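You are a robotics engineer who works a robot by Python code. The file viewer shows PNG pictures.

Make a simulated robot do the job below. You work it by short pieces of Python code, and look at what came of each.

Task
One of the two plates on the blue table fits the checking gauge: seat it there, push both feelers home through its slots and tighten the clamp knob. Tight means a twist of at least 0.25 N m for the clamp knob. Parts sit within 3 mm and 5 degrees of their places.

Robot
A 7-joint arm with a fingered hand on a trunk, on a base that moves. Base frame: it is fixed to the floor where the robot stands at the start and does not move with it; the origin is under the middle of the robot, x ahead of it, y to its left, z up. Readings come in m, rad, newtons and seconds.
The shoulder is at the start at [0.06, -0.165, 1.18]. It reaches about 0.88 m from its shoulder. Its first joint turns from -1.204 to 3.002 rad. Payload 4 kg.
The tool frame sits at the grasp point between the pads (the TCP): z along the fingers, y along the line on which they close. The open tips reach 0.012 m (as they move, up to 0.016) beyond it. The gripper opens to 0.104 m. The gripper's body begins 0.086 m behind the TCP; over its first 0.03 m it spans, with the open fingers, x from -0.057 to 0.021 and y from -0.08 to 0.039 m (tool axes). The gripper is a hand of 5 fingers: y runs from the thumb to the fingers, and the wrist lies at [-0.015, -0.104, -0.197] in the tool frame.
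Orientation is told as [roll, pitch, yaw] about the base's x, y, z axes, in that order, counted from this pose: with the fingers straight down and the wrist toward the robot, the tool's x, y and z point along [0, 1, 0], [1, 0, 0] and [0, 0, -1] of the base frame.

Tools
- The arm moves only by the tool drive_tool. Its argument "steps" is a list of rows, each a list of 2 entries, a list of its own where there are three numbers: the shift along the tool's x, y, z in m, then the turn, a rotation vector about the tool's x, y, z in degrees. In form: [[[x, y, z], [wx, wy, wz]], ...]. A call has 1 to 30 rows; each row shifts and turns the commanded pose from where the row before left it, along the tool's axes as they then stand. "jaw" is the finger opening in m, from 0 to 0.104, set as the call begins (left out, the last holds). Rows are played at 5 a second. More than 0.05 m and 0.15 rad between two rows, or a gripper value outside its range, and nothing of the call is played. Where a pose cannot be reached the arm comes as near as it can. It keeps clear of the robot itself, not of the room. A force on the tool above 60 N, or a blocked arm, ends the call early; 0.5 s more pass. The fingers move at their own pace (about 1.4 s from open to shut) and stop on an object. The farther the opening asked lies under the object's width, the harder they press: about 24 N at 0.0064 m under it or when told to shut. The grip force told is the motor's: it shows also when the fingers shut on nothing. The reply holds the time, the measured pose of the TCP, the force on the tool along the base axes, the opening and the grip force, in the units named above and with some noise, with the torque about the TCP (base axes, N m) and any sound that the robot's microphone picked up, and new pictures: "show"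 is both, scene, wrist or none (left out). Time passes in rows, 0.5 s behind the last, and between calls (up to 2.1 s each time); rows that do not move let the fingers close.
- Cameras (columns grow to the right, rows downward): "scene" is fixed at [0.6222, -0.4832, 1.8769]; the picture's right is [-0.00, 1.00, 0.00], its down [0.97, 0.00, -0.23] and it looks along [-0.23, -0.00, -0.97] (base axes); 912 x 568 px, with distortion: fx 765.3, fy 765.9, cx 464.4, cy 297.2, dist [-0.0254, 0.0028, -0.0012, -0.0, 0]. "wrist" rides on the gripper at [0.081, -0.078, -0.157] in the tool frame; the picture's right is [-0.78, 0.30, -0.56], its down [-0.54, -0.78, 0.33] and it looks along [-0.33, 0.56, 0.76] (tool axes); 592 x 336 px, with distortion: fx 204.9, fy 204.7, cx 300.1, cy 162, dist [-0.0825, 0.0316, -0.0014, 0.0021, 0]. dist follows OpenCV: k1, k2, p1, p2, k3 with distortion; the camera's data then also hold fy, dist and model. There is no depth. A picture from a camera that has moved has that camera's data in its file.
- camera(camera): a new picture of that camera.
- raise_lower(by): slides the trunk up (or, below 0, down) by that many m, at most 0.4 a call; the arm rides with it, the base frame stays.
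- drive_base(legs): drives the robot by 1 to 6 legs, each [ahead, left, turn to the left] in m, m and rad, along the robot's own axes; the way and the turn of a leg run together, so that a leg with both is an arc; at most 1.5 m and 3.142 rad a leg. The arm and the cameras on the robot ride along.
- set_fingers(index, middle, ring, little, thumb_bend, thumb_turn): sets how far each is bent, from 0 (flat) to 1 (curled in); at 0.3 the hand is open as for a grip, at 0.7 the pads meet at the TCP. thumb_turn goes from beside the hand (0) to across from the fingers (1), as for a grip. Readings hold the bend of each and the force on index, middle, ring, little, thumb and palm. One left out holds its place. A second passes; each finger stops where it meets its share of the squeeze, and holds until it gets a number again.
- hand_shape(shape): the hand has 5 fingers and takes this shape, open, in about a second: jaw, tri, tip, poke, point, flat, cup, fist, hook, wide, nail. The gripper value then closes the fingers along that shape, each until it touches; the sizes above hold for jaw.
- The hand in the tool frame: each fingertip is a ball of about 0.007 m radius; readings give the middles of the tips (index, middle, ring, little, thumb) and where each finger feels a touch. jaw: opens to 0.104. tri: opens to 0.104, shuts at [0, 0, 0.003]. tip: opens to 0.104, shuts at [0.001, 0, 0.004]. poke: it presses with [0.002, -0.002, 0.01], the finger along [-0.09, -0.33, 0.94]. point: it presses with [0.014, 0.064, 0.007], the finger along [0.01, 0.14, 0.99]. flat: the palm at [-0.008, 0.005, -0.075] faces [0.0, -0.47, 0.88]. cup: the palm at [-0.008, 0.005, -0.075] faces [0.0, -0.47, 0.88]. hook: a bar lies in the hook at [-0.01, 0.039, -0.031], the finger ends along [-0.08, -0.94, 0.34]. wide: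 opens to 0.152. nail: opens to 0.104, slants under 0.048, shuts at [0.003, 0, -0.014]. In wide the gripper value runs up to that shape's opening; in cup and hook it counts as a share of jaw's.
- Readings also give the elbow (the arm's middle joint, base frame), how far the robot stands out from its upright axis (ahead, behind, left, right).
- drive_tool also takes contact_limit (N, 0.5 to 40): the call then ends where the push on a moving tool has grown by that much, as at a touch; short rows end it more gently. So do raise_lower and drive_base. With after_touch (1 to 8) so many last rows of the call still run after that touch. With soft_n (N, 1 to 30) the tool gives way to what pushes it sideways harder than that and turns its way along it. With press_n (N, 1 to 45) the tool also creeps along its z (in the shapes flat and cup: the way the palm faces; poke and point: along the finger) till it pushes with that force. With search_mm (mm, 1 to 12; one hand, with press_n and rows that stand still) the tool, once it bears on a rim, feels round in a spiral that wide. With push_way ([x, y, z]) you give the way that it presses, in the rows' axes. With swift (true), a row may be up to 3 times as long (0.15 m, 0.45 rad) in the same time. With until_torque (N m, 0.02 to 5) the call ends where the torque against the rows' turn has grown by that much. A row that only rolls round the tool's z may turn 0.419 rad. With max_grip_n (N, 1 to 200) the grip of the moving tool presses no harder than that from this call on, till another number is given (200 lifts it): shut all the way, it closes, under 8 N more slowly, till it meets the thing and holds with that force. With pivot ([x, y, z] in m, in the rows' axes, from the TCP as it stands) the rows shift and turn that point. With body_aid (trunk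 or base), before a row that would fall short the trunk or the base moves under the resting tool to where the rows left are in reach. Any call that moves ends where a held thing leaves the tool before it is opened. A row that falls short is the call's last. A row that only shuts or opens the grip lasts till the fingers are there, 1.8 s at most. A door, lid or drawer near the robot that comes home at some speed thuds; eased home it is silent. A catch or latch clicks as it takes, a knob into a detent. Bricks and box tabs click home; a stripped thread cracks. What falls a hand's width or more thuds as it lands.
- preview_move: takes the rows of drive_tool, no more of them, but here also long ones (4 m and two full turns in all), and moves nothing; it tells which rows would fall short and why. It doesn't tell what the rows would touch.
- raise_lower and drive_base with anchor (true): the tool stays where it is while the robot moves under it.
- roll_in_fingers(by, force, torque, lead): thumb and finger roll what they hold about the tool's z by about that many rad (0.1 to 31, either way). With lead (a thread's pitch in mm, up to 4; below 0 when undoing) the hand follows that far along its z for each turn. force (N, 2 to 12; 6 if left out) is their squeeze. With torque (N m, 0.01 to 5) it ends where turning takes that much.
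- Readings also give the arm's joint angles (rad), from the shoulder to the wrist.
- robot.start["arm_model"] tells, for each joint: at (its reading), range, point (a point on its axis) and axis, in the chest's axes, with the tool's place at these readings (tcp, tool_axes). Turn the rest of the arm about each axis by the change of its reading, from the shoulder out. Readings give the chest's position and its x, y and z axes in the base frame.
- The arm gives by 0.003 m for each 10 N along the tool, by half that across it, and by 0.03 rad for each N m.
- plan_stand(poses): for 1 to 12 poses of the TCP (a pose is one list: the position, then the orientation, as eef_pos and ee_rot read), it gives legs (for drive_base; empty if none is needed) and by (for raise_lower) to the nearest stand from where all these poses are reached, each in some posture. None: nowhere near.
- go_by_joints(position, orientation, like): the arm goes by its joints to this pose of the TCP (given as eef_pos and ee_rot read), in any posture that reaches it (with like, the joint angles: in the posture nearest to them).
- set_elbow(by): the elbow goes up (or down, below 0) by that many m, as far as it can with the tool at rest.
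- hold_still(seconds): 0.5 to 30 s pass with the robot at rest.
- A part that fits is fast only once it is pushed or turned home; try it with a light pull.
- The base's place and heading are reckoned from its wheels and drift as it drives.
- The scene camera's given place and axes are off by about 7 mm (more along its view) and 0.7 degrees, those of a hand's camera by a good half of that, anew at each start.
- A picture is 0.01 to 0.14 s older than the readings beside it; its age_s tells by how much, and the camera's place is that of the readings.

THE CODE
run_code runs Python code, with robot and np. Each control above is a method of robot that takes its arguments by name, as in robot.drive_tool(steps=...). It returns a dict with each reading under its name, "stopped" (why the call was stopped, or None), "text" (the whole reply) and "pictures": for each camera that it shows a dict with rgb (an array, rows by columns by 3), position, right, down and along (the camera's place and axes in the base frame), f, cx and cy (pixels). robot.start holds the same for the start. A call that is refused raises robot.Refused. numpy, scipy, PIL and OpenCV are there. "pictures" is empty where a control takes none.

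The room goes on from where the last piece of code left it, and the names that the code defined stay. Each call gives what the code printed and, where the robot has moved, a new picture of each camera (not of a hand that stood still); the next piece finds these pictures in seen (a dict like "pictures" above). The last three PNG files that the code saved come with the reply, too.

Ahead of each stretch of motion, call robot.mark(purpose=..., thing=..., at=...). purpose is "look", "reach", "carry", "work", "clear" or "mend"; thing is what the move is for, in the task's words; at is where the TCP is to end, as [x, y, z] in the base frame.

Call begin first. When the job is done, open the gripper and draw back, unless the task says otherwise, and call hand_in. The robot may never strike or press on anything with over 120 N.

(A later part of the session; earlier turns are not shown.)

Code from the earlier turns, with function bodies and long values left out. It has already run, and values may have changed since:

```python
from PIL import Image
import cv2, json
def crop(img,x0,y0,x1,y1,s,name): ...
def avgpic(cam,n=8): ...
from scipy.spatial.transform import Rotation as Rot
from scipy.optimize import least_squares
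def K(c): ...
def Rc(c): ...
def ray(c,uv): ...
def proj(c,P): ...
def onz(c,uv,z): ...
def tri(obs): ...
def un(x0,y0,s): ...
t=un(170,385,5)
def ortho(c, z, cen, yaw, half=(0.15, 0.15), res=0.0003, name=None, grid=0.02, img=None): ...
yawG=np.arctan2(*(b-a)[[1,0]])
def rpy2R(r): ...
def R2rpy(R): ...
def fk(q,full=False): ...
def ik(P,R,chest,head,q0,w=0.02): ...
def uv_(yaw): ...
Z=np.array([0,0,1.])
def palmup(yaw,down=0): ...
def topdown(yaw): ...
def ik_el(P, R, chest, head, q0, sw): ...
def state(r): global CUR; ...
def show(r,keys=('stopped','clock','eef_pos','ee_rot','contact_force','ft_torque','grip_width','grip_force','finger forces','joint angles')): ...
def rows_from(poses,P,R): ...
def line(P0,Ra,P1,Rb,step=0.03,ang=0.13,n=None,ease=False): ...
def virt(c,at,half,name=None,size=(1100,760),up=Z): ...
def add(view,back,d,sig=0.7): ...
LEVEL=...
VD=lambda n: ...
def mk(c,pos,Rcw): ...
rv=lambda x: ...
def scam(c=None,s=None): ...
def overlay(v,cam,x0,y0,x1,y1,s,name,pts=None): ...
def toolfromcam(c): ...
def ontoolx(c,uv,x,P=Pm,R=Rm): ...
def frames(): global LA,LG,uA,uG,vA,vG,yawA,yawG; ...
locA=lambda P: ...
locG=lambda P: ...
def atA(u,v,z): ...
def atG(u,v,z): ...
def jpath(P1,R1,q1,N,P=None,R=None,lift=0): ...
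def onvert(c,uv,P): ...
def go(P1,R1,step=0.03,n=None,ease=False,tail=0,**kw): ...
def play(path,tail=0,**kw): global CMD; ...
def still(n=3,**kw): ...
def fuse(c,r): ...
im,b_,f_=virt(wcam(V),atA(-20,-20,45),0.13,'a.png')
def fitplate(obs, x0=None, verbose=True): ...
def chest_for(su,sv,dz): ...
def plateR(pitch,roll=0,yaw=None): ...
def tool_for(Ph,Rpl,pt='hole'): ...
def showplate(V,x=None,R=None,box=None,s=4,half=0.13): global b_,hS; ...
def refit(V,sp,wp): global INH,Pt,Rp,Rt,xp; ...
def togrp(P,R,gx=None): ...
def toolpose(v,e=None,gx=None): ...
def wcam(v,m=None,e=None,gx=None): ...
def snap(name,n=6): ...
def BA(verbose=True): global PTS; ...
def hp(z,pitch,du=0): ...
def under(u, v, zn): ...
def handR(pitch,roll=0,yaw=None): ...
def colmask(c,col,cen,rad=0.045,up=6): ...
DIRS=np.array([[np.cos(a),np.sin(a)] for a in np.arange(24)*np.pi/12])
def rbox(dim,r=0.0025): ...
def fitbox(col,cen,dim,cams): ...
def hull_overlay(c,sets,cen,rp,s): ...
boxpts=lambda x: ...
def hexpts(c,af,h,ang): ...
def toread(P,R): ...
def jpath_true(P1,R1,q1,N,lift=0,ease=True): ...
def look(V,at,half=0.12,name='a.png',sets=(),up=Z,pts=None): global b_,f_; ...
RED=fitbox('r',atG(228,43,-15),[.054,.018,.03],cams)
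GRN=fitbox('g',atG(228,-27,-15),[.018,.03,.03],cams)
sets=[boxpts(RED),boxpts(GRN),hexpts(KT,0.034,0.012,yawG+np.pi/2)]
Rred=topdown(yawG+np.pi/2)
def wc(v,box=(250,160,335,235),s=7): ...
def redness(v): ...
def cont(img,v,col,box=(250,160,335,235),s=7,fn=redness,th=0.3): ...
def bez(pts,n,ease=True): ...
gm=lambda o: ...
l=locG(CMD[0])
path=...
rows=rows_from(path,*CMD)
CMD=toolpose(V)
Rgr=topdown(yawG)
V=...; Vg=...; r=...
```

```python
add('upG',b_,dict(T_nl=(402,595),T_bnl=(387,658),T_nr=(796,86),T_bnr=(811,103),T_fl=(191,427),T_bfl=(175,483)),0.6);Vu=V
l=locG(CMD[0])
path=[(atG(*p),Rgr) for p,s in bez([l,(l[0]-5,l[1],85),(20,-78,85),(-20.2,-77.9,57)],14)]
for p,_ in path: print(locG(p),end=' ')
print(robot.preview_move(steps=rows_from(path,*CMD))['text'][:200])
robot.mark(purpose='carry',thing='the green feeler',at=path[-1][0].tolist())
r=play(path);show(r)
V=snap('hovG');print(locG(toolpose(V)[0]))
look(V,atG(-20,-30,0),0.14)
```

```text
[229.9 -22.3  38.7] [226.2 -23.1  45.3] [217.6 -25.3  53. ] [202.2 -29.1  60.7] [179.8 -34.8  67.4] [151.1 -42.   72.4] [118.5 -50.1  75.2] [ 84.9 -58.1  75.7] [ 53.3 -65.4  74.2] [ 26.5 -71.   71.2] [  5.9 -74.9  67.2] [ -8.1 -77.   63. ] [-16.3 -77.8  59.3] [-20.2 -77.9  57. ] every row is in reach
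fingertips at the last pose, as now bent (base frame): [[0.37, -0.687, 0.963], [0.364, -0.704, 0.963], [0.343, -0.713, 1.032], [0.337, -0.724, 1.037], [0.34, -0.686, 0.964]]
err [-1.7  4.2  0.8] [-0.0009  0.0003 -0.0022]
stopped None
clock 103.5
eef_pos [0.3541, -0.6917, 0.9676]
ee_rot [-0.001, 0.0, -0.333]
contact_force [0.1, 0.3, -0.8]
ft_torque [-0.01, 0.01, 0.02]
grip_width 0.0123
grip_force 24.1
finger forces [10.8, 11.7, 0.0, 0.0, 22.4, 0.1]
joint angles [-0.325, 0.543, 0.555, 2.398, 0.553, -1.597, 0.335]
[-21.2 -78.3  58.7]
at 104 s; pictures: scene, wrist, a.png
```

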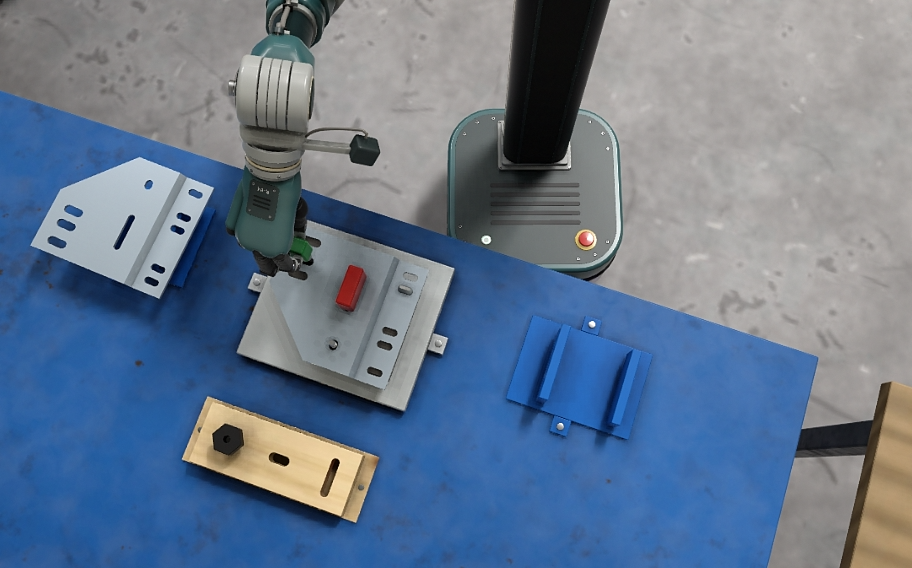

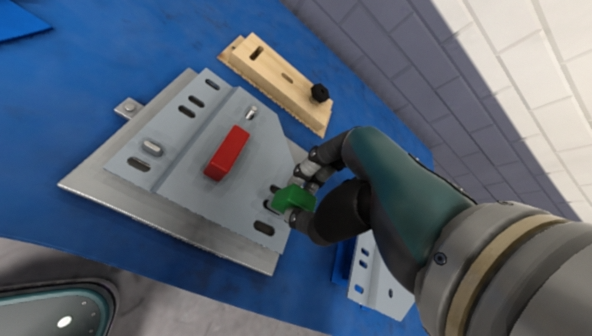

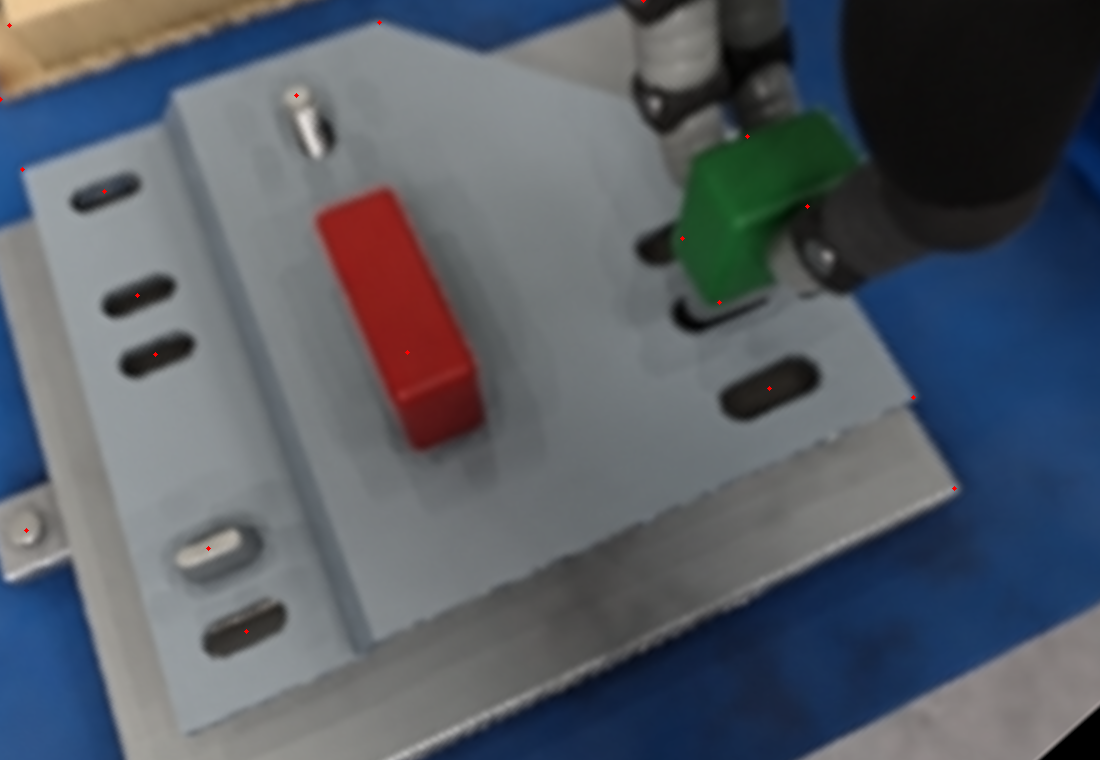

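```python
add('hovG',b_,dict(P_f5=(105,192),P_f4=(139,296),P_f3=(157,355),P_f1=(245,629),pin_top=(209,549),P_s1=(770,388),P_tl=(915,398),G_nr=(958,489),P_bl=(380,20),P_br=(21,169),stud_top=(297,97),G_boltL=(25,527)),0.6)
BA()
Pu,Ru=toolpose(Vu);Ph,Rh=toolpose(V);print('up',locG(Pu),Rot.from_matrix(Ru@Rgr.T).as_rotvec(),'hover',locG(Ph),Rot.from_matrix(Rh@Rgr.T).as_rotvec(),'grip',locG(toolpose(Vg)[0]))
print(locG(PTS['P_s2']),locG(PTS['G_slot']))
o1=ortho(wcam(Vu),PTS['T_nl'][2],atG(230,-22,0),yawG,(0.025,0.025),res=0.0001,grid=0.005)
o2=ortho(wcam(V),PTS['P_long'][2],atG(-20,-78,0),yawG,(0.025,0.025),res=0.0001,grid=0.005,img=gm(V['W']['f32']))
o3=ortho(scam(V['S']),PTS['T_nl'][2],atG(230,-22,0),yawG,(0.025,0.025),res=0.0001,grid=0.005)
Image.fromarray(np.hstack([o1,o2,o3])).save('o.png');print(locG(wcam(V)['position']))
```

```text
cost 78.82109822125395 445
s [-0.0021  0.0053  0.0014 -0.0083 -0.0121 -0.0073]
m [ 0.005  -0.004  -0.0062 -0.0069 -0.0094  0.0084] [0.0004 0.0004 0.0005 0.0015 0.0014 0.0014]
g [-0.0001 -0.0042  0.0001  0.0002  0.     -0.0001] [0.0007 0.0007 0.0004 0.0009 0.0009 0.0021]
hovG [ 0.0001  0.0001 -0.0001  0.0001  0.0001  0.0004]
[('b2_nl', 'mid', [0.0, -1.1]), ('B1_nl', 'over', [0.3, 1.1]), ('T_nr', 'over', [-1.1, 0.6]), ('T_nl', 'rest', [-0.2, 1.1]), ('B1_nl', 'slide2', [-1.1, 0.4]), ('handS', 'mid', [1.4, -0.4]), ('handS', 'start', [-1.1, -0.3])]
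LG [ 0.4003 -0.6288  0.9098] -18.92644891783955
up [230.6 -21.6  34.9] [-0.0024  0.0014 -0.002 ] hover [-21.2 -78.2  58.6] [-0.0014  0.0022 -0.0013] grip [231.2 -21.2  -5.4]
[-20.4 -78.    4.8] [-20.3 -77.9   0.1]
[-102.7    8.2  221.1]
at 104 s; pictures: o.png
```

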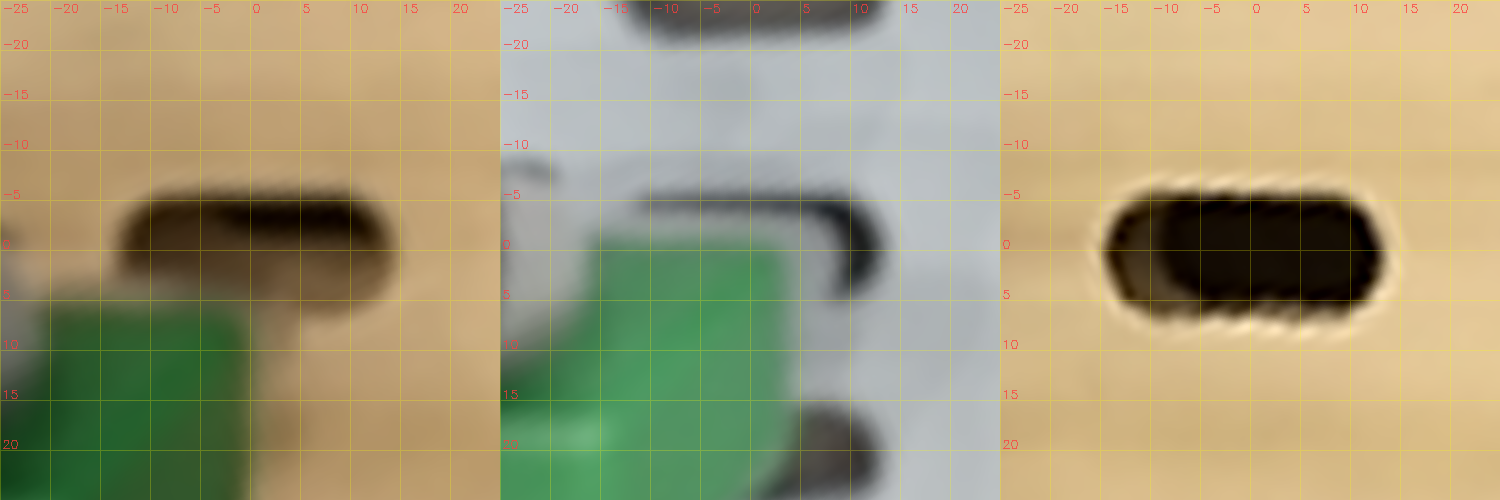

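```python
CMD=(Ph,Rh)
path=[(atG(-20.2,-77.7,57.5),Rgr)]+[(atG(-19.7,-77.5,z),Rgr) for z in(55.5,53.5,51.8,50.3,48.8,47,44.5,41.5,38.5,35.5,33,31.2,30,29,28,27,26,25,24)]
robot.mark(purpose='work',thing='the green feeler',at=atG(-20,-77.5,29).tolist())
r=play(path,contact_limit=9);print(r['text'])
V=snap('inG');print(locG(toolpose(V)[0]))
ortho(wcam(V),PTS['P_long'][2],atG(-20,-78,0),yawG,(0.035,0.035),res=0.0001,grid=0.005,img=gm(V['W']['f32']),name='o.png')
look(V,atG(-20,-60,10),0.085)
```

```text
err [1.  3.9 6.1] [-0.0041 -0.0028 -0.0012]
clock: 107.7
eef_pos: [0.3575, -0.6918, 0.9399]
ee_rot: [-0.003, -0.004, -0.332]
contact_force: [0.1, -0.4, 1.7]
ft_torque: [0.02, 0.02, -0.02]
grip_width: 0.0124
grip_force: 23.9
shape: tri
bend: [0.66, 0.66, 1.0, 1.0, 0.63, 1.0]
finger forces: [11.4, 11.9, 0.1, 0.1, 23.2, 0.0]
fingertips: [[0.0078, 0.0135, 0.0044], [-0.0089, 0.013, 0.0045], [-0.0248, -0.0043, -0.065], [-0.0372, -0.006, -0.0701], [-0.0005, -0.0156, 0.0029]]
touch: [[0.0089, 0.0095, 0.0044], [-0.0093, 0.0079, 0.0039], -, -, [-0.0001, -0.0109, 0.003]]
joint angles: [-0.361, 0.499, 0.518, 2.358, 0.499, -1.506, 0.309]
elbow: [-0.0281, -0.6652, 0.9828]
joints allow a turn about the tool's z of: [4.363, -4.014]
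trunk travel left (down, up): [-0.76, 0.15]
robot x, y, heading: [-0.0018, -0.322, 0.0]
stands out: [0.407, 0.24, 0.24, 0.429]
chest position: [-0.0007, -0.3307, 1.2642]
chest axes: [[1.0, -0.0016, -0.0003], [0.0016, 1.0, 0.003], [0.0003, -0.003, 1.0]]
stopped in row 18: the force on the tool changed by as much as was asked; the commanded pose now lies on the row's line, as far along as the tool got
[-19.  -76.9  31.3]
at 108 s; pictures: scene, wrist, o.png, a.png
```

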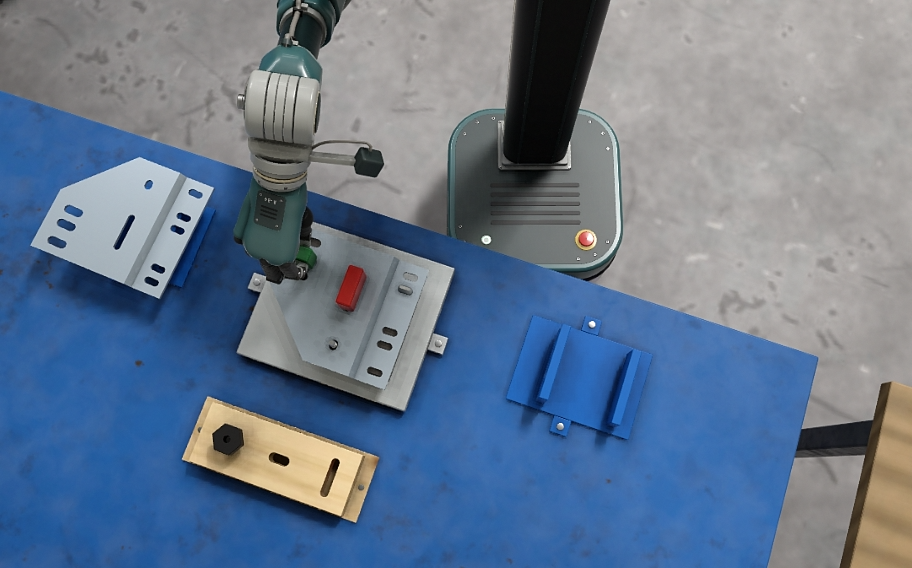

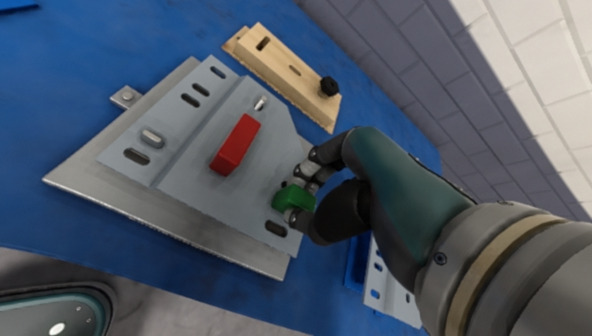

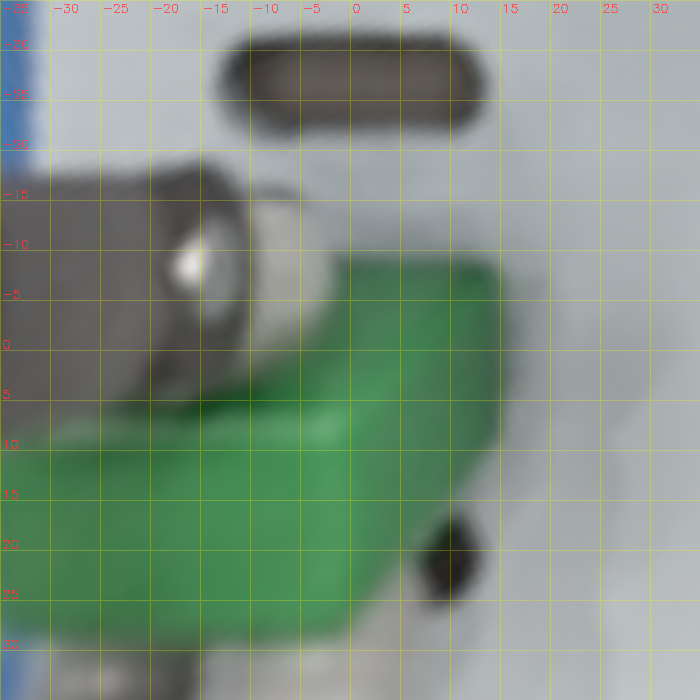

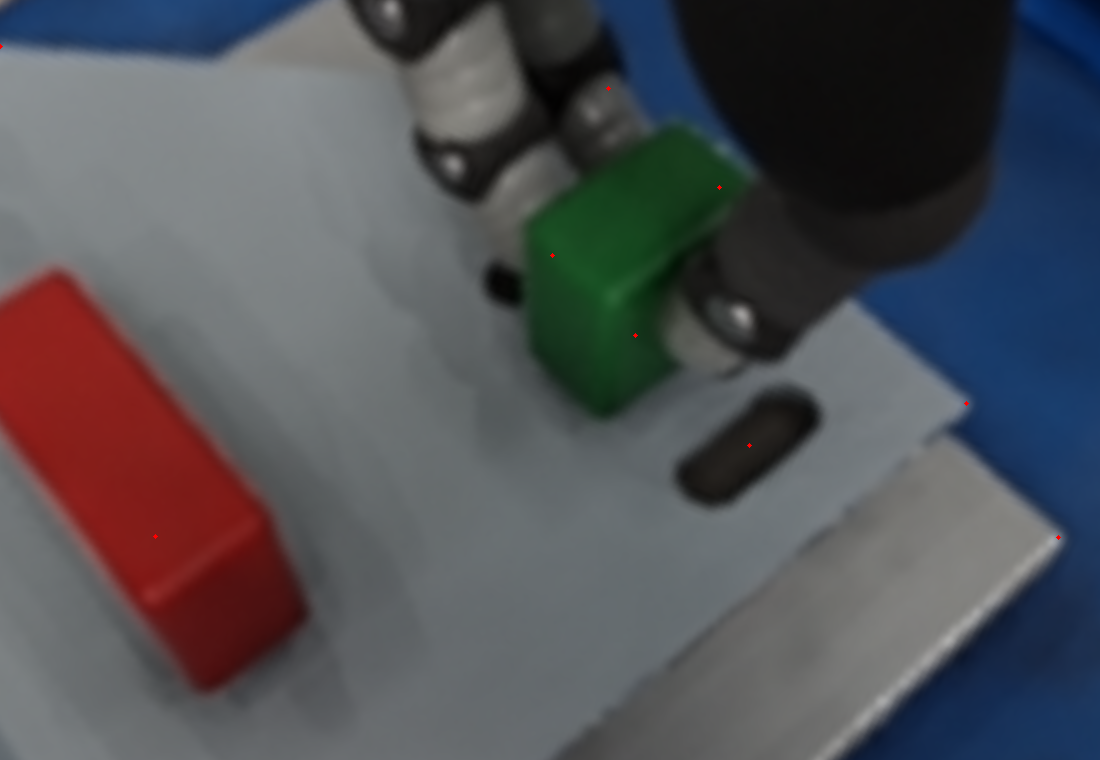

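```python
def darkmask(c,cen,rad=0.03,up=6,th=None):
    uv=proj(c,cen)[0];rp=int(rad/np.linalg.norm(cen-c['position'])*c['f']*1.2)+3
    x0,y0=max(0,int(uv[0])-rp),max(0,int(uv[1])-rp);a=c.get('f32',c['rgb']).astype(np.float32)[y0:y0+2*rp,x0:x0+2*rp].max(2)
    a=cv2.resize(a,None,fx=up,fy=up,interpolation=cv2.INTER_LINEAR);m=a<th
    n,lab,stt,_=cv2.connectedComponentsWithStats(m.astype(np.uint8));k=1+np.argmax(stt[1:,4]);ys,xs_=np.nonzero(lab==k)
    return np.c_[(xs_+.5)/up-.5+x0,(ys+.5)/up-.5+y0]
KT=PTS['K_top'];print(locG(KT))
cams=[scam(V['S'])]+[wcam(VD(n)) for n in('hook','rest','slide2','rel','hovG')]
sup=[(darkmask(c,KT-0.006*Z,th=115 if i==0 else 75)@DIRS.T).max(0) for i,c in enumerate(cams)]
def f(x): return np.concatenate([((proj(c,hexpts(x[:3],x[3],x[4],x[5]))@DIRS.T).max(0)-s+x[6+(i>0)])*(2 if i==0 else 1) for i,(c,s) in enumerate(zip(cams,sup))]+[x[6:]/0.2])
s=least_squares(f,np.r_[KT,0.034,0.012,yawG+np.pi/2,0,0],loss='cauchy',f_scale=0.5,x_scale=[.001]*5+[.01,1,1]);KX=s.x
print(locG(KX[:3]),KX[3:5]*1000,np.degrees(KX[5]-yawG),KX[6:],np.median(np.abs(s.fun)))
hx=hexpts(KX[:3],*KX[3:6])
Image.fromarray(np.hstack([hull_overlay(cams[0],[hx],KT,25,10)]+[hull_overlay(cams[i],[hx],KT,25,10) for i in(2,5)])).save('t.png')
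im,bk,fk_=virt(cams[4],KT-0.015*Z,0.04,None,size=(700,600))
for z in(0,-12,-20,-31.8): cv2.circle(im,tuple(int(q) for q in fk_(KX[:3]+z/1000*Z)[0]),2,(0,255,0),-1)
Image.fromarray(im).save('a.png')
```

```text
[226.8 -86.3   0.4]
[227.7 -86.1  -1.5] [32.4369 12.2366] 88.34008202828086 [ 1.4042 -0.0099] 0.22872869128128837
at 108 s; pictures: t.png, a.png
```

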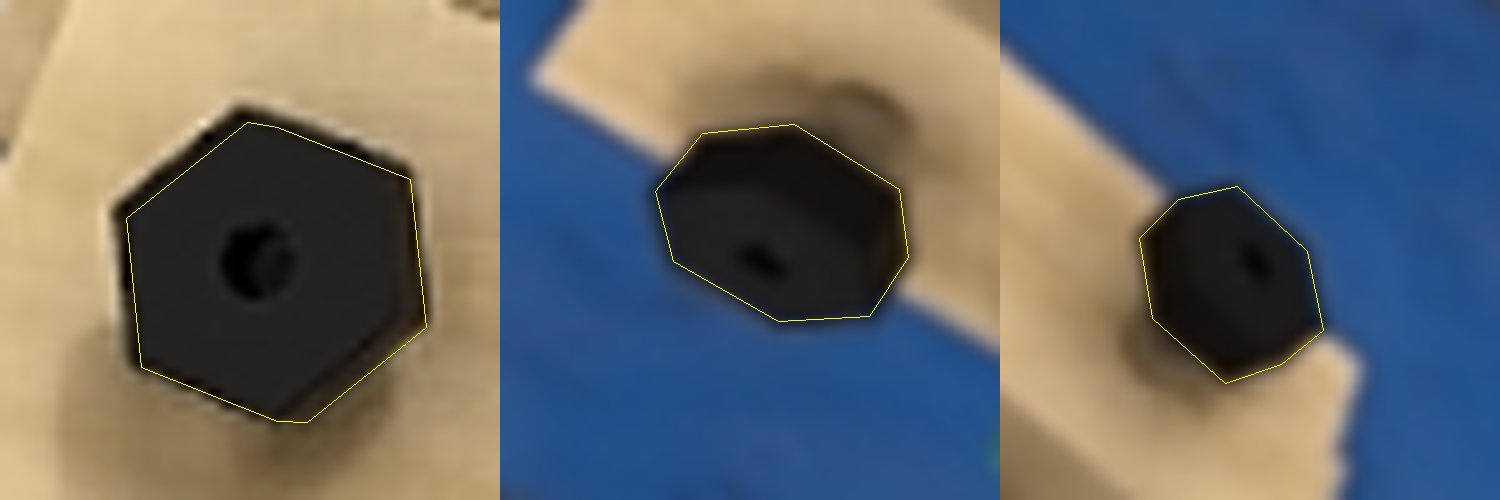

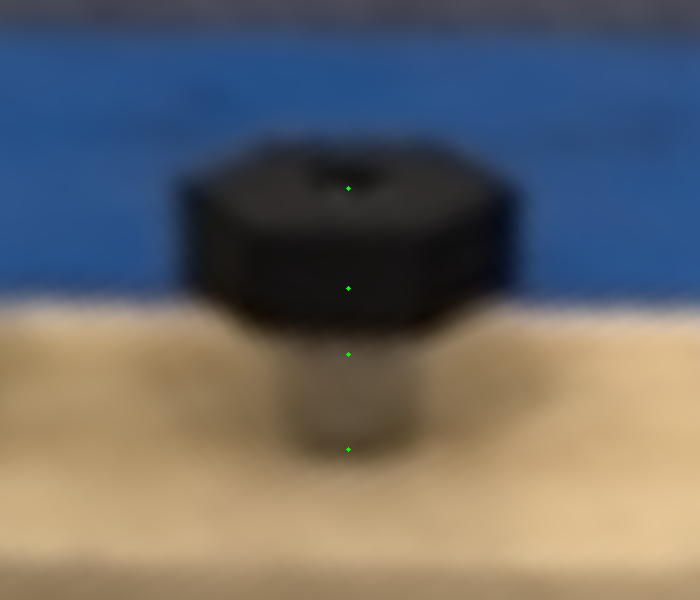

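```python
CMD=toolpose(V);l=locG(CMD[0])
robot.mark(purpose='clear',thing='the green feeler',at=atG(l[0],l[1],60).tolist())
r=play([(atG(l[0],l[1],l[2]+z),Rgr) for z in(0,0,0,3,10,20,29)],jaw=0.054);show(r,('stopped','contact_force','grip_width'))
yK=np.radians(58.5);Rk=topdown(yawG+yK);l=locG(CMD[0])
path=[(atG(*p),topdown(yawG+yK*min(1,s*1.05))) for p,s in bez([l,(l[0]+30,l[1],80),(215,-86.3,85),(226.8,-86.3,28)],15)]
rows=rows_from(path,*CMD);print(max(np.linalg.norm(x[1]) for x in rows),robot.preview_move(steps=rows)['text'][:100])
robot.mark(purpose='reach',thing='the clamp knob',at=atG(226.8,-86.3,-2.8).tolist())
r=play(path);show(r)
V=snap('preK');print(locG(toolpose(V)[0]))
hx=hexpts(KT,0.034,0.0127,KX[5])
look(V,atG(200,-30,-10),0.16,sets=[hx])
cams=[scam(V['S'])];
for col,cen,dim in(('r',atG(0,0,22),RED[3:6]),('g',atG(-20,-78,22),GRN[3:6])): pass
```

```text
err [-0.3  4.4 -2.6] [ 0.0064  0.0063 -0.0022]
stopped None
contact_force [0.0, 0.5, 0.4]
grip_width 0.0539
5.623800000000008 every row is in reach
fingertips at the last pose, as now bent (base frame): [[0.607, -0.75, 0.932],
err [-0.8  4.7 -2.9] [ 0.0055  0.0059 -0.0007]
stopped None
clock 113.6
eef_pos [0.586, -0.7793, 0.9349]
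ee_rot [0.008, 0.001, 0.69]
contact_force [-0.3, 0.5, 0.0]
ft_torque [0.01, 0.02, -0.04]
grip_width 0.0539
grip_force 0.0
finger forces [0.0, 0.0, 0.0, 0.0, 0.0, 0.0]
joint angles [0.653, 0.792, -0.059, 1.028, 1.21, -1.433, -1.016]
[226.  -85.5  25.5]
at 114 s; pictures: scene, wrist, a.png
```

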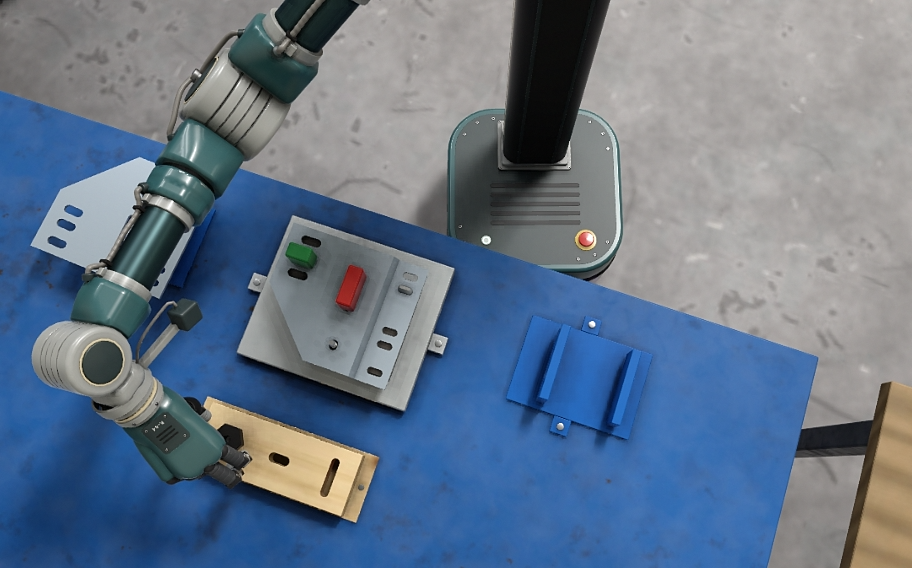

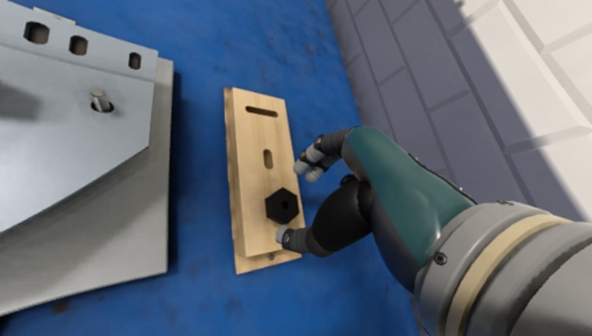

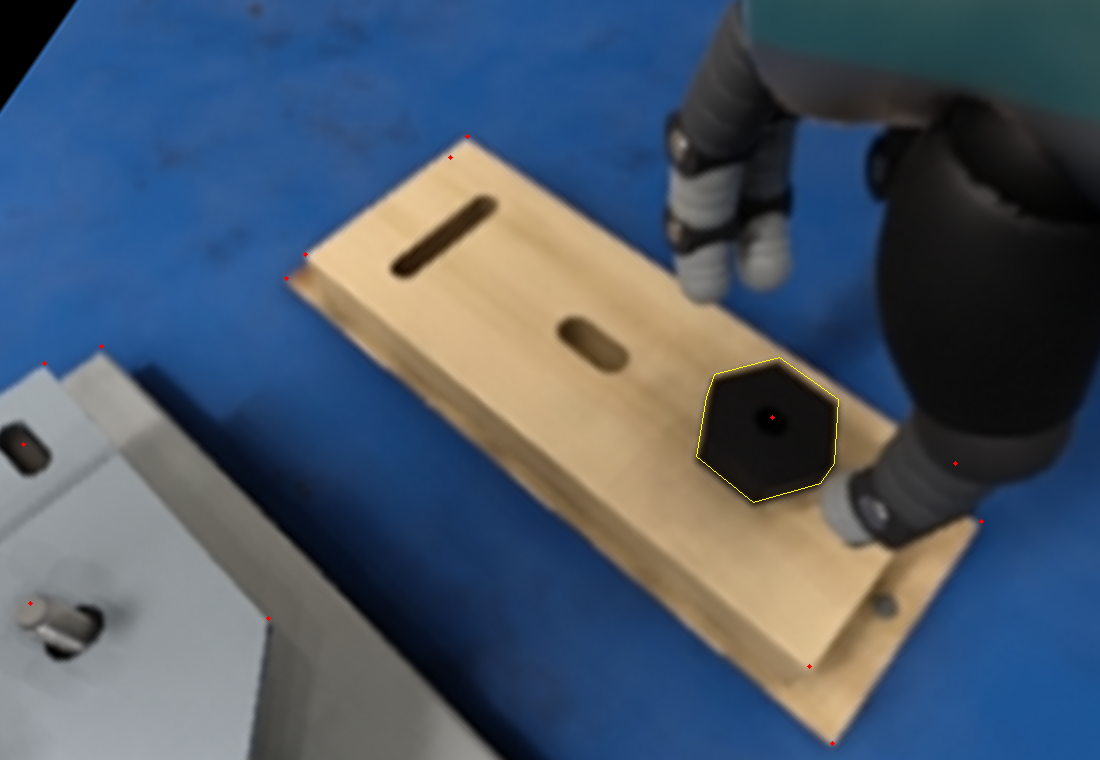

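```python
add('preK',b_,dict(T_nl=(305,258),T_bnl=(285,281),T_fl=(467,138),T_nr=(808,666),T_bnr=(832,747),T_bfr=(982,522),G_fl=(101,351),P_br=(44,366),P_f5=(24,449),P_bl=(269,621),stud_top=(32,610),K_top=(771,421)),0.6)
BA();CMD=toolpose(V);KT=PTS['K_top'];print(locG(CMD[0]),Rot.from_matrix(CMD[1]@Rk.T).as_rotvec(),'knob',locG(KT),'stud',locG(PTS['stud_top']))
homeR=np.r_[atG(0,0.1,4.8+17.7),.053,.020,.0355,yawG];homeG=np.r_[atG(-20.4,-78,4.8+17.7),.020,.030,.0355,yawG]
Image.fromarray(hull_overlay(scam(V['S']),[boxpts(homeR),boxpts(homeG)],atG(-5,-35,20),60,8)).save('t.png')
Rk=topdown(yawG+yK);lk=locG(KT)
r=go(atG(lk[0],lk[1],lk[2]-3.0),Rk,n=7,ease=True,contact_limit=4);show(r,('stopped','contact_force','eef_pos','ee_rot'))
V=snap('atK');print(locG(toolpose(V)[0]));hx=hexpts(KT,0.034,0.0127,KX[5])
look(V,KT,0.06,sets=[hx])
```

```text
cost 81.99266333657471 469
s [-0.0023  0.005   0.0013 -0.008  -0.0122 -0.0076]
m [ 0.0049 -0.004  -0.0063 -0.007  -0.009   0.0089] [0.0004 0.0004 0.0005 0.0014 0.0014 0.0014]
g [-0.0002 -0.0041  0.0001  0.0001 -0.     -0.0003] [0.0007 0.0007 0.0004 0.0009 0.0009 0.0021]
preK [ 0.0004  0.0001  0.0004  0.0006  0.0001 -0.0013]
[('b2_nl', 'mid', [0.0, -1.1]), ('B1_nl', 'over', [0.3, 1.1]), ('T_nl', 'rest', [-0.2, 1.1]), ('B1_nl', 'slide2', [-1.1, 0.4]), ('handS', 'mid', [1.4, -0.4])]
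LG [ 0.4002 -0.6287  0.9097] -18.94582757452024
[226.4 -85.3  25.9] [ 0.0062  0.0054 -0.0028] knob [226.6 -86.3   0.2] stud [72.3  0.3 21.9]
err [-1.4  4.7  0.1] [-0.0015 -0.0013  0.0076]
stopped None
contact_force [0.3, 0.3, 0.5]
eef_pos [0.5851, -0.7792, 0.907]
ee_rot [-0.002, 0.0, 0.698]
[226.1 -85.8  -2.2]
at 115 s; pictures: scene, wrist, t.png, a.png
```

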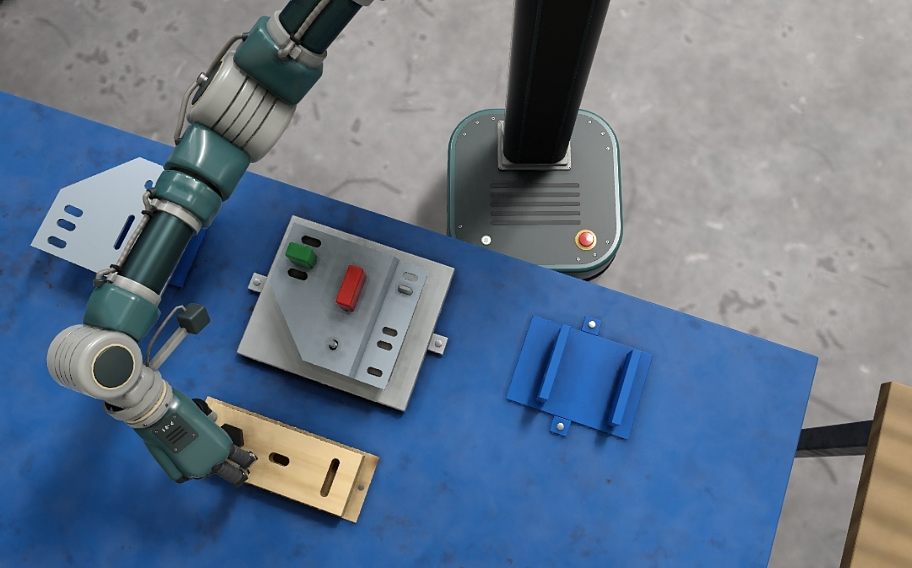

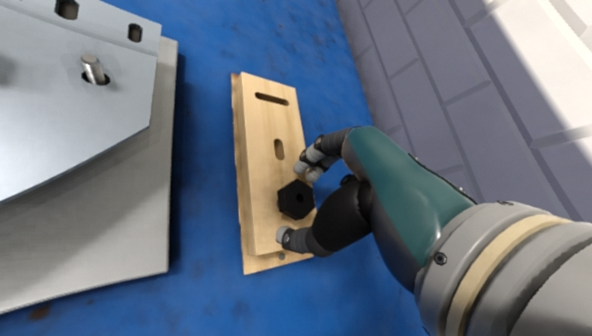

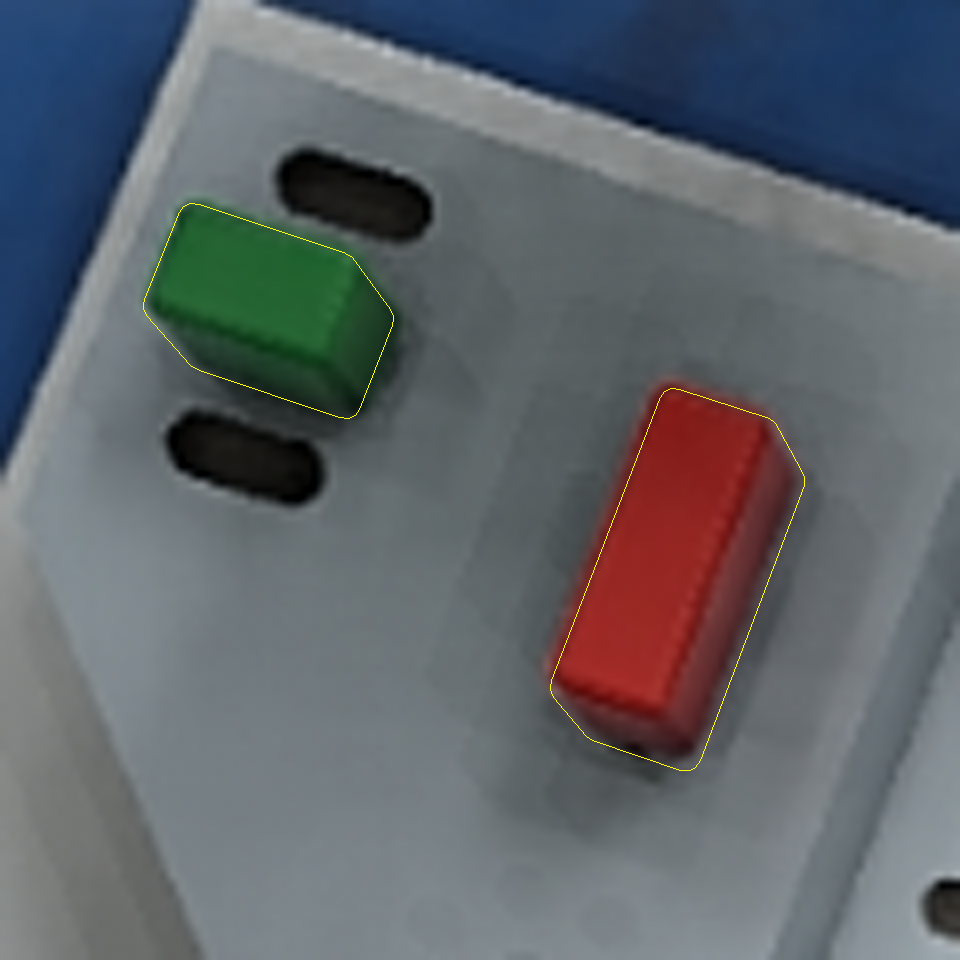

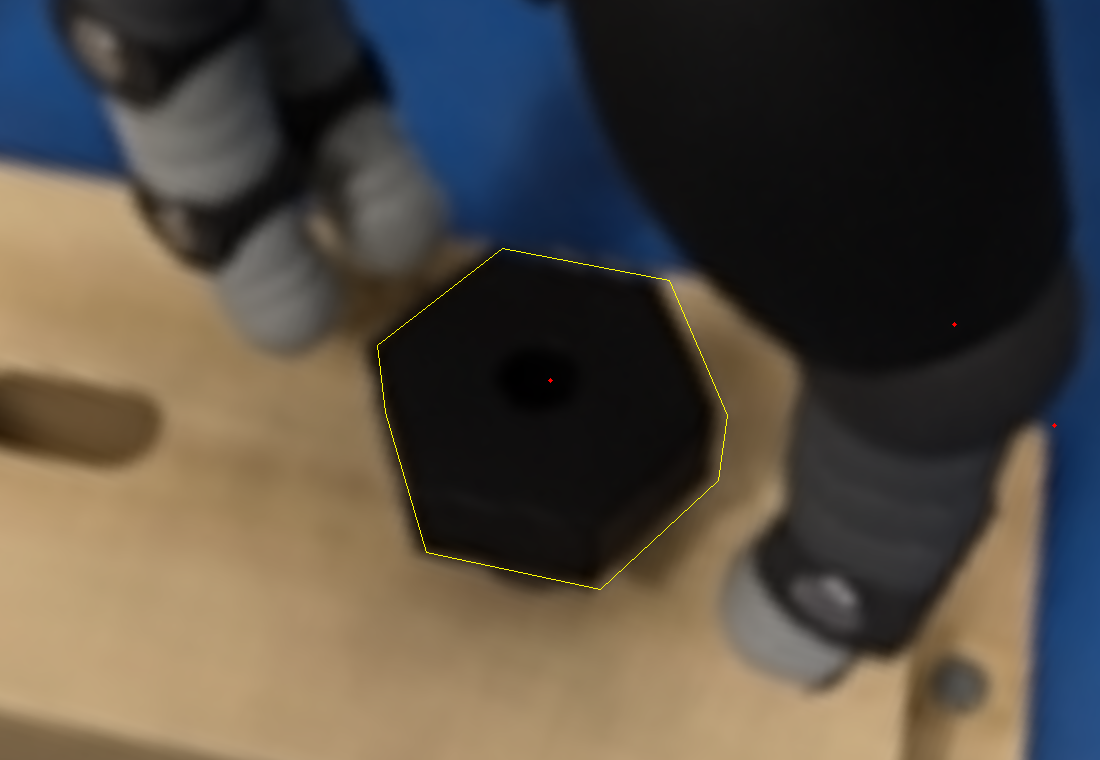

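```python
r=still(3,jaw=0.0);print(r['text'])
Vg=snap('gripK',6)
robot.mark(purpose='carry',thing='the clamp knob',at=atG(72.3,0.3,50).tolist())
r=go(CMD[0]+0.03*Z,CMD[1],n=6,ease=True,contact_limit=10);show(r);print(r.get('touch'),r['fingertips'])
V=snap('upK');print(locG(toolpose(V)[0]))
def kview(v,cen=np.array([0,0,0.0]),half=0.04,size=(700,700),gamma=0.5):
    P,R=toolpose(v);im,b,f=virt(wcam(v),P+R@cen,half,None,size=size,up=-R[:,2])
    return np.clip((im/255.)**gamma*290,0,255).astype(np.uint8),b,(lambda q:f(P+np.atleast_2d(q)@R.T))
ims=[kview(v,np.array([0,0,0.005]))[0] for v in(VD('atK'),Vg,V)]
for im in ims:
    for k in range(50,700,100): cv2.line(im,(k,0),(k,700),(0,160,0),1);cv2.line(im,(0,k),(700,k),(0,160,0),1)
Image.fromarray(np.hstack(ims)[:,:]).save('w.png')
```

```text
clock: 117.5
eef_pos: [0.5854, -0.7794, 0.9068]
ee_rot: [-0.002, 0.0, 0.698]
contact_force: [-1.1, -0.3, -0.5]
mean force: [0.15, 0.06, 0.12]
ft_torque: [-0.03, -0.01, 0.01]
grip_width: 0.0273
grip_force: 24.3
shape: tri
bend: [0.59, 0.6, 1.0, 1.0, 0.58, 1.0]
finger forces: [12.0, 8.7, 0.1, 0.0, 22.1, 0.0]
fingertips: [[0.01, 0.0206, 0.0034], [-0.01, 0.0194, 0.0033], [-0.0244, -0.0071, -0.0631], [-0.0355, -0.0066, -0.0684], [-0.0014, -0.0232, 0.0023]]
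touch: [[0.0092, 0.0168, 0.004], [-0.0076, 0.017, 0.0037], -, -, [0.0002, -0.0196, 0.0025]]
joint angles: [0.63, 0.77, -0.059, 0.981, 1.208, -1.388, -1.079]
elbow: [0.22, -0.7313, 1.0785]
joints allow a turn about the tool's z of: [3.142, -0.524]
trunk travel left (down, up): [-0.76, 0.15]
robot x, y, heading: [-0.0018, -0.322, 0.0]
stands out: [0.645, 0.24, 0.24, 0.59]
chest position: [0.0033, -0.3317, 1.2641]
chest axes: [[1.0, -0.0015, -0.0024], [0.0016, 1.0, 0.0039], [0.0024, -0.0039, 1.0]]
err [-0.6  3.2 -0. ] [-0.0015 -0.0013  0.0076]
stopped None
clock 119.3
eef_pos [0.5859, -0.7807, 0.9369]
ee_rot [-0.002, 0.0, 0.698]
contact_force [0.0, 0.8, 0.0]
ft_torque [0.01, 0.01, -0.03]
grip_width 0.0276
grip_force 24.5
finger forces [12.9, 10.7, 0.0, 0.0, 22.7, 0.0]
joint angles [0.653, 0.794, -0.058, 1.031, 1.21, -1.436, -1.028]
[[0.0069, 0.0183, 0.0043], [-0.0073, 0.0165, 0.0034], None, None, [0.0009, -0.0193, 0.0026]] [[0.0079, 0.0219, 0.0046], [-0.01, 0.0194, 0.0033], [-0.0249, -0.0035, -0.065], [-0.0367, -0.0051, -0.0709], [-0.0014, -0.0232, 0.0023]]
[226.8 -86.6  27.4]
at 119 s; pictures: scene, wrist
```

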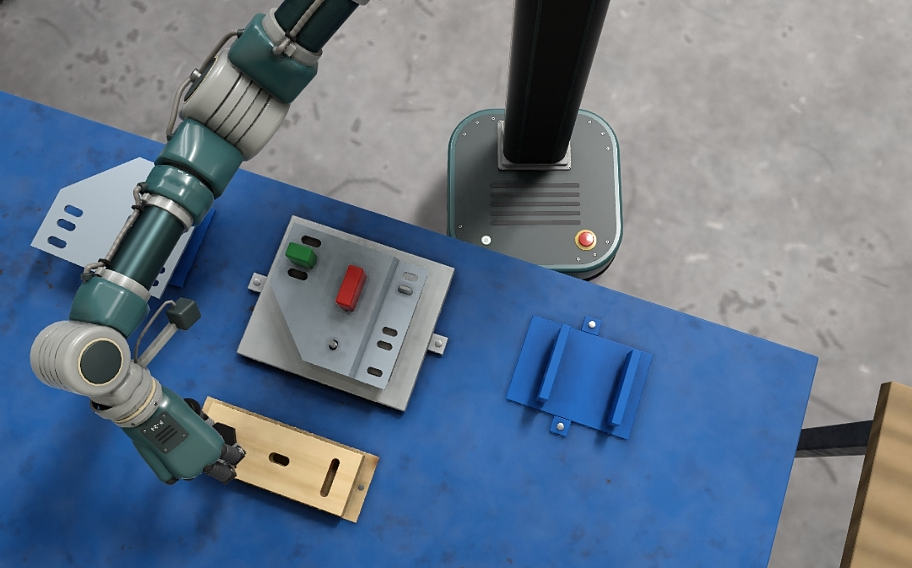

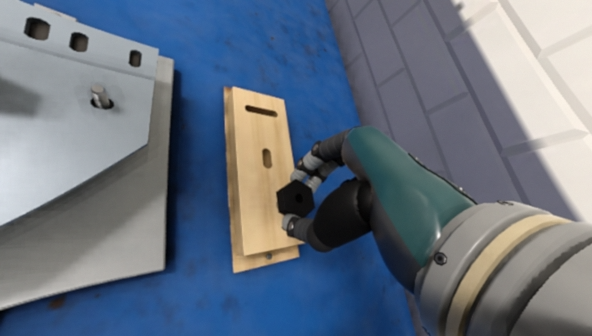

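```python
ims=[kview(v,np.array([0,0,0.005]),0.032,(520,560))[0] for v in(VD('atK'),Vg,V)]
for im in ims:
    for k in range(60,560,100): cv2.line(im,(k,0),(k,700),(0,160,0),1);cv2.line(im,(0,k),(700,k),(0,160,0),1)
Image.fromarray(np.hstack(ims)).save('k.png')
```

```text
at 119 s; pictures: k.png
```

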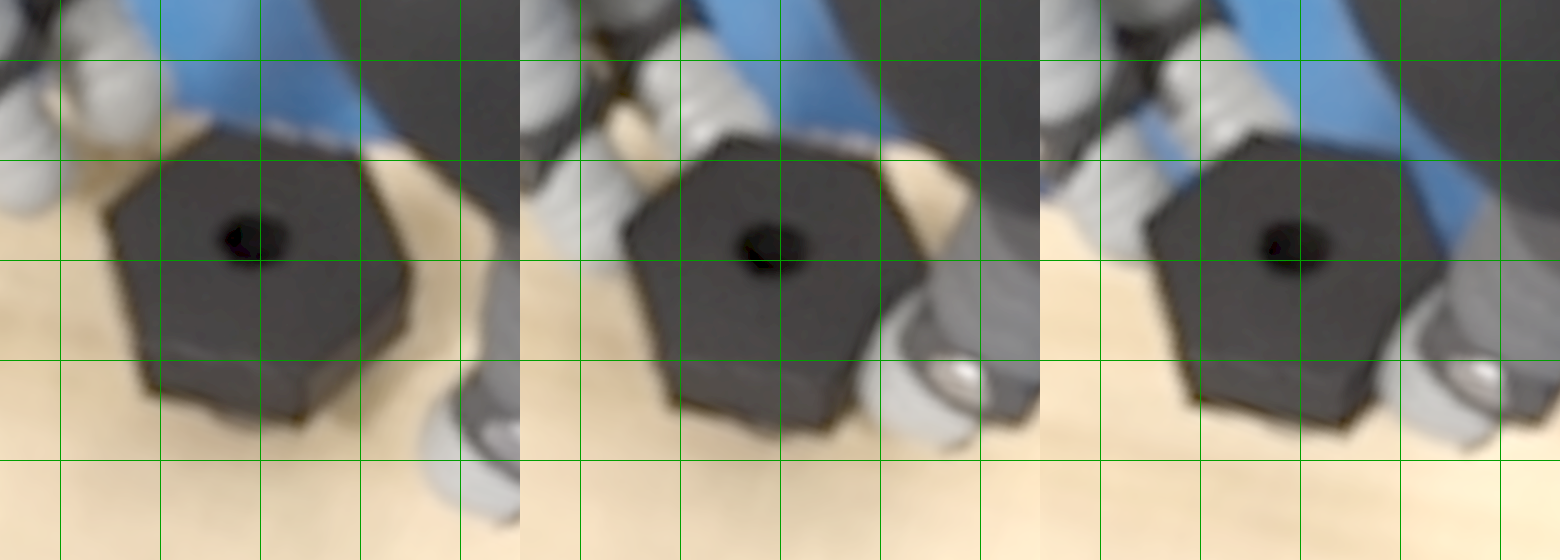

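```python
_,bk,fk2=kview(V,np.array([0,0,0.005]),0.032,(520,560));P,R=toolpose(V)
def ontoolz(v,uv,z):
    P,R=toolpose(v);c=wcam(v);o=R.T@(np.array(c['position'])-P);d=R.T@ray(c,uv);return o+d*(z-o[2])/d[2]
KH=ontoolz(V,bk(255.5,247),-0.0027);print(KH)
for p in((104,228),(212,130),(364,153),(409,262)): q=ontoolz(V,bk(*p),-0.0027)-KH;print(np.linalg.norm(q),np.degrees(np.arctan2(q[1],q[0])))
KB=KH+np.array([0,0,0.0317]);stud=PTS['stud_top']
yE=np.radians(150);Re=topdown(yawG+yE);Pe=stud+0.006*Z-Re@KB;le=locG(Pe);print(le)
l=locG(CMD[0])
path=[(atG(*p),topdown(yawG+yK+(yE-yK)*min(1,s*1.03))) for p,s in bez([l,(l[0]-20,l[1]+5,70),(100,-15,85),le],16)]
rows=rows_from(path,*CMD);print(max(np.linalg.norm(x[1]) for x in rows));print(robot.preview_move(steps=rows+[[[0,0,0.024],[0,0,0]],[[0,0,0],[0,0,120]]])['text'])
for p,_ in path: print(locG(p),end=' ')
```

```text
[ 0.0008 -0.0001 -0.0027]
0.018414938387718974 55.220362812827844
0.019042329842781175 119.62671466146543
0.019773025617128737 179.1989126725708
0.01829987503136546 -126.71342105622317
[72.7  1.1 56.9]
8.064666137695314
every row is in reach
fingertips at the last pose, as now bent (base frame): [[0.489, -0.636, 0.938], [0.49, -0.654, 0.938], [0.469, -0.673, 1.008], [0.471, -0.685, 1.013], [0.446, -0.653, 0.939]]
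[225.  -85.8  30.2] [221.8 -84.6  35. ] [216.4 -82.3  41. ] [208.4 -78.3  47.5] [197.6 -72.6  54. ] [184.3 -65.2  60. ] [168.9 -56.4  65. ] [152.4 -46.8  68.6] [135.7 -36.8  70.7] [119.9 -27.3  71.2] [105.8 -18.9  70.2] [ 94.1 -11.8  68. ] [85.2 -6.4 65. ] [78.8 -2.5 61.7] [74.8 -0.1 58.9] [72.7  1.1 56.9]
at 119 s; pictures: scene, wrist
```

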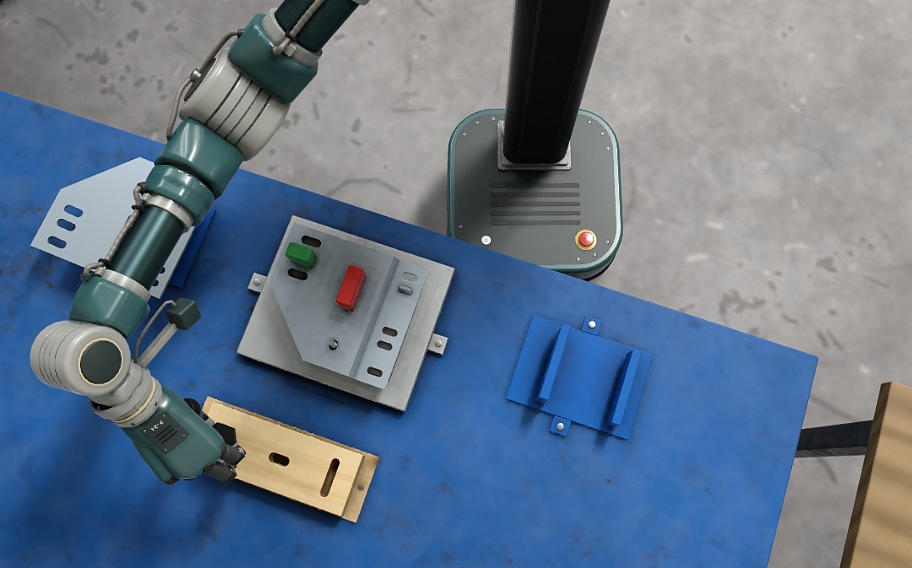

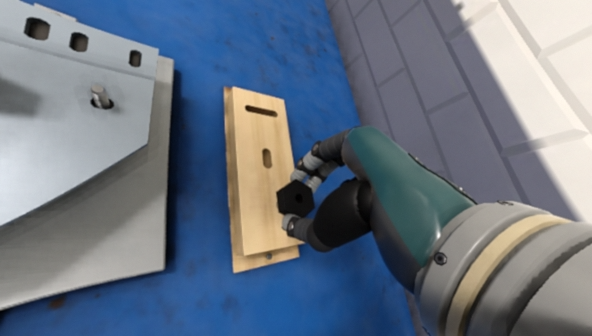

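```python
robot.mark(purpose='carry',thing='the clamp knob',at=Pe.tolist())
r=play(path);show(r)
V=snap('hovK');print(locG(toolpose(V)[0]))
look(V,atG(40,-20,5),0.14)
ims=[kview(v,np.array([0,0,0.015]),0.04,(700,760))[0] for v in(VD('upK'),V)]
Image.fromarray(np.hstack(ims)).save('k.png')
```

```text
err [-0.7  3.1 -0.6] [ 0.0006 -0.0022  0.0097]
stopped None
clock 123.0
eef_pos [0.4686, -0.6482, 0.966]
ee_rot [-0.002, 0.001, 2.297]
contact_force [-0.7, 0.1, -0.1]
ft_torque [0.01, 0.0, -0.04]
grip_width 0.0262
grip_force 23.6
finger forces [12.1, 12.2, 0.1, 0.0, 21.6, 0.0]
joint angles [0.958, 0.986, -0.92, 1.333, 1.817, -1.888, -1.958]
[72.4  0.1 57.4]
at 123 s; pictures: scene, wrist, a.png, k.png
```

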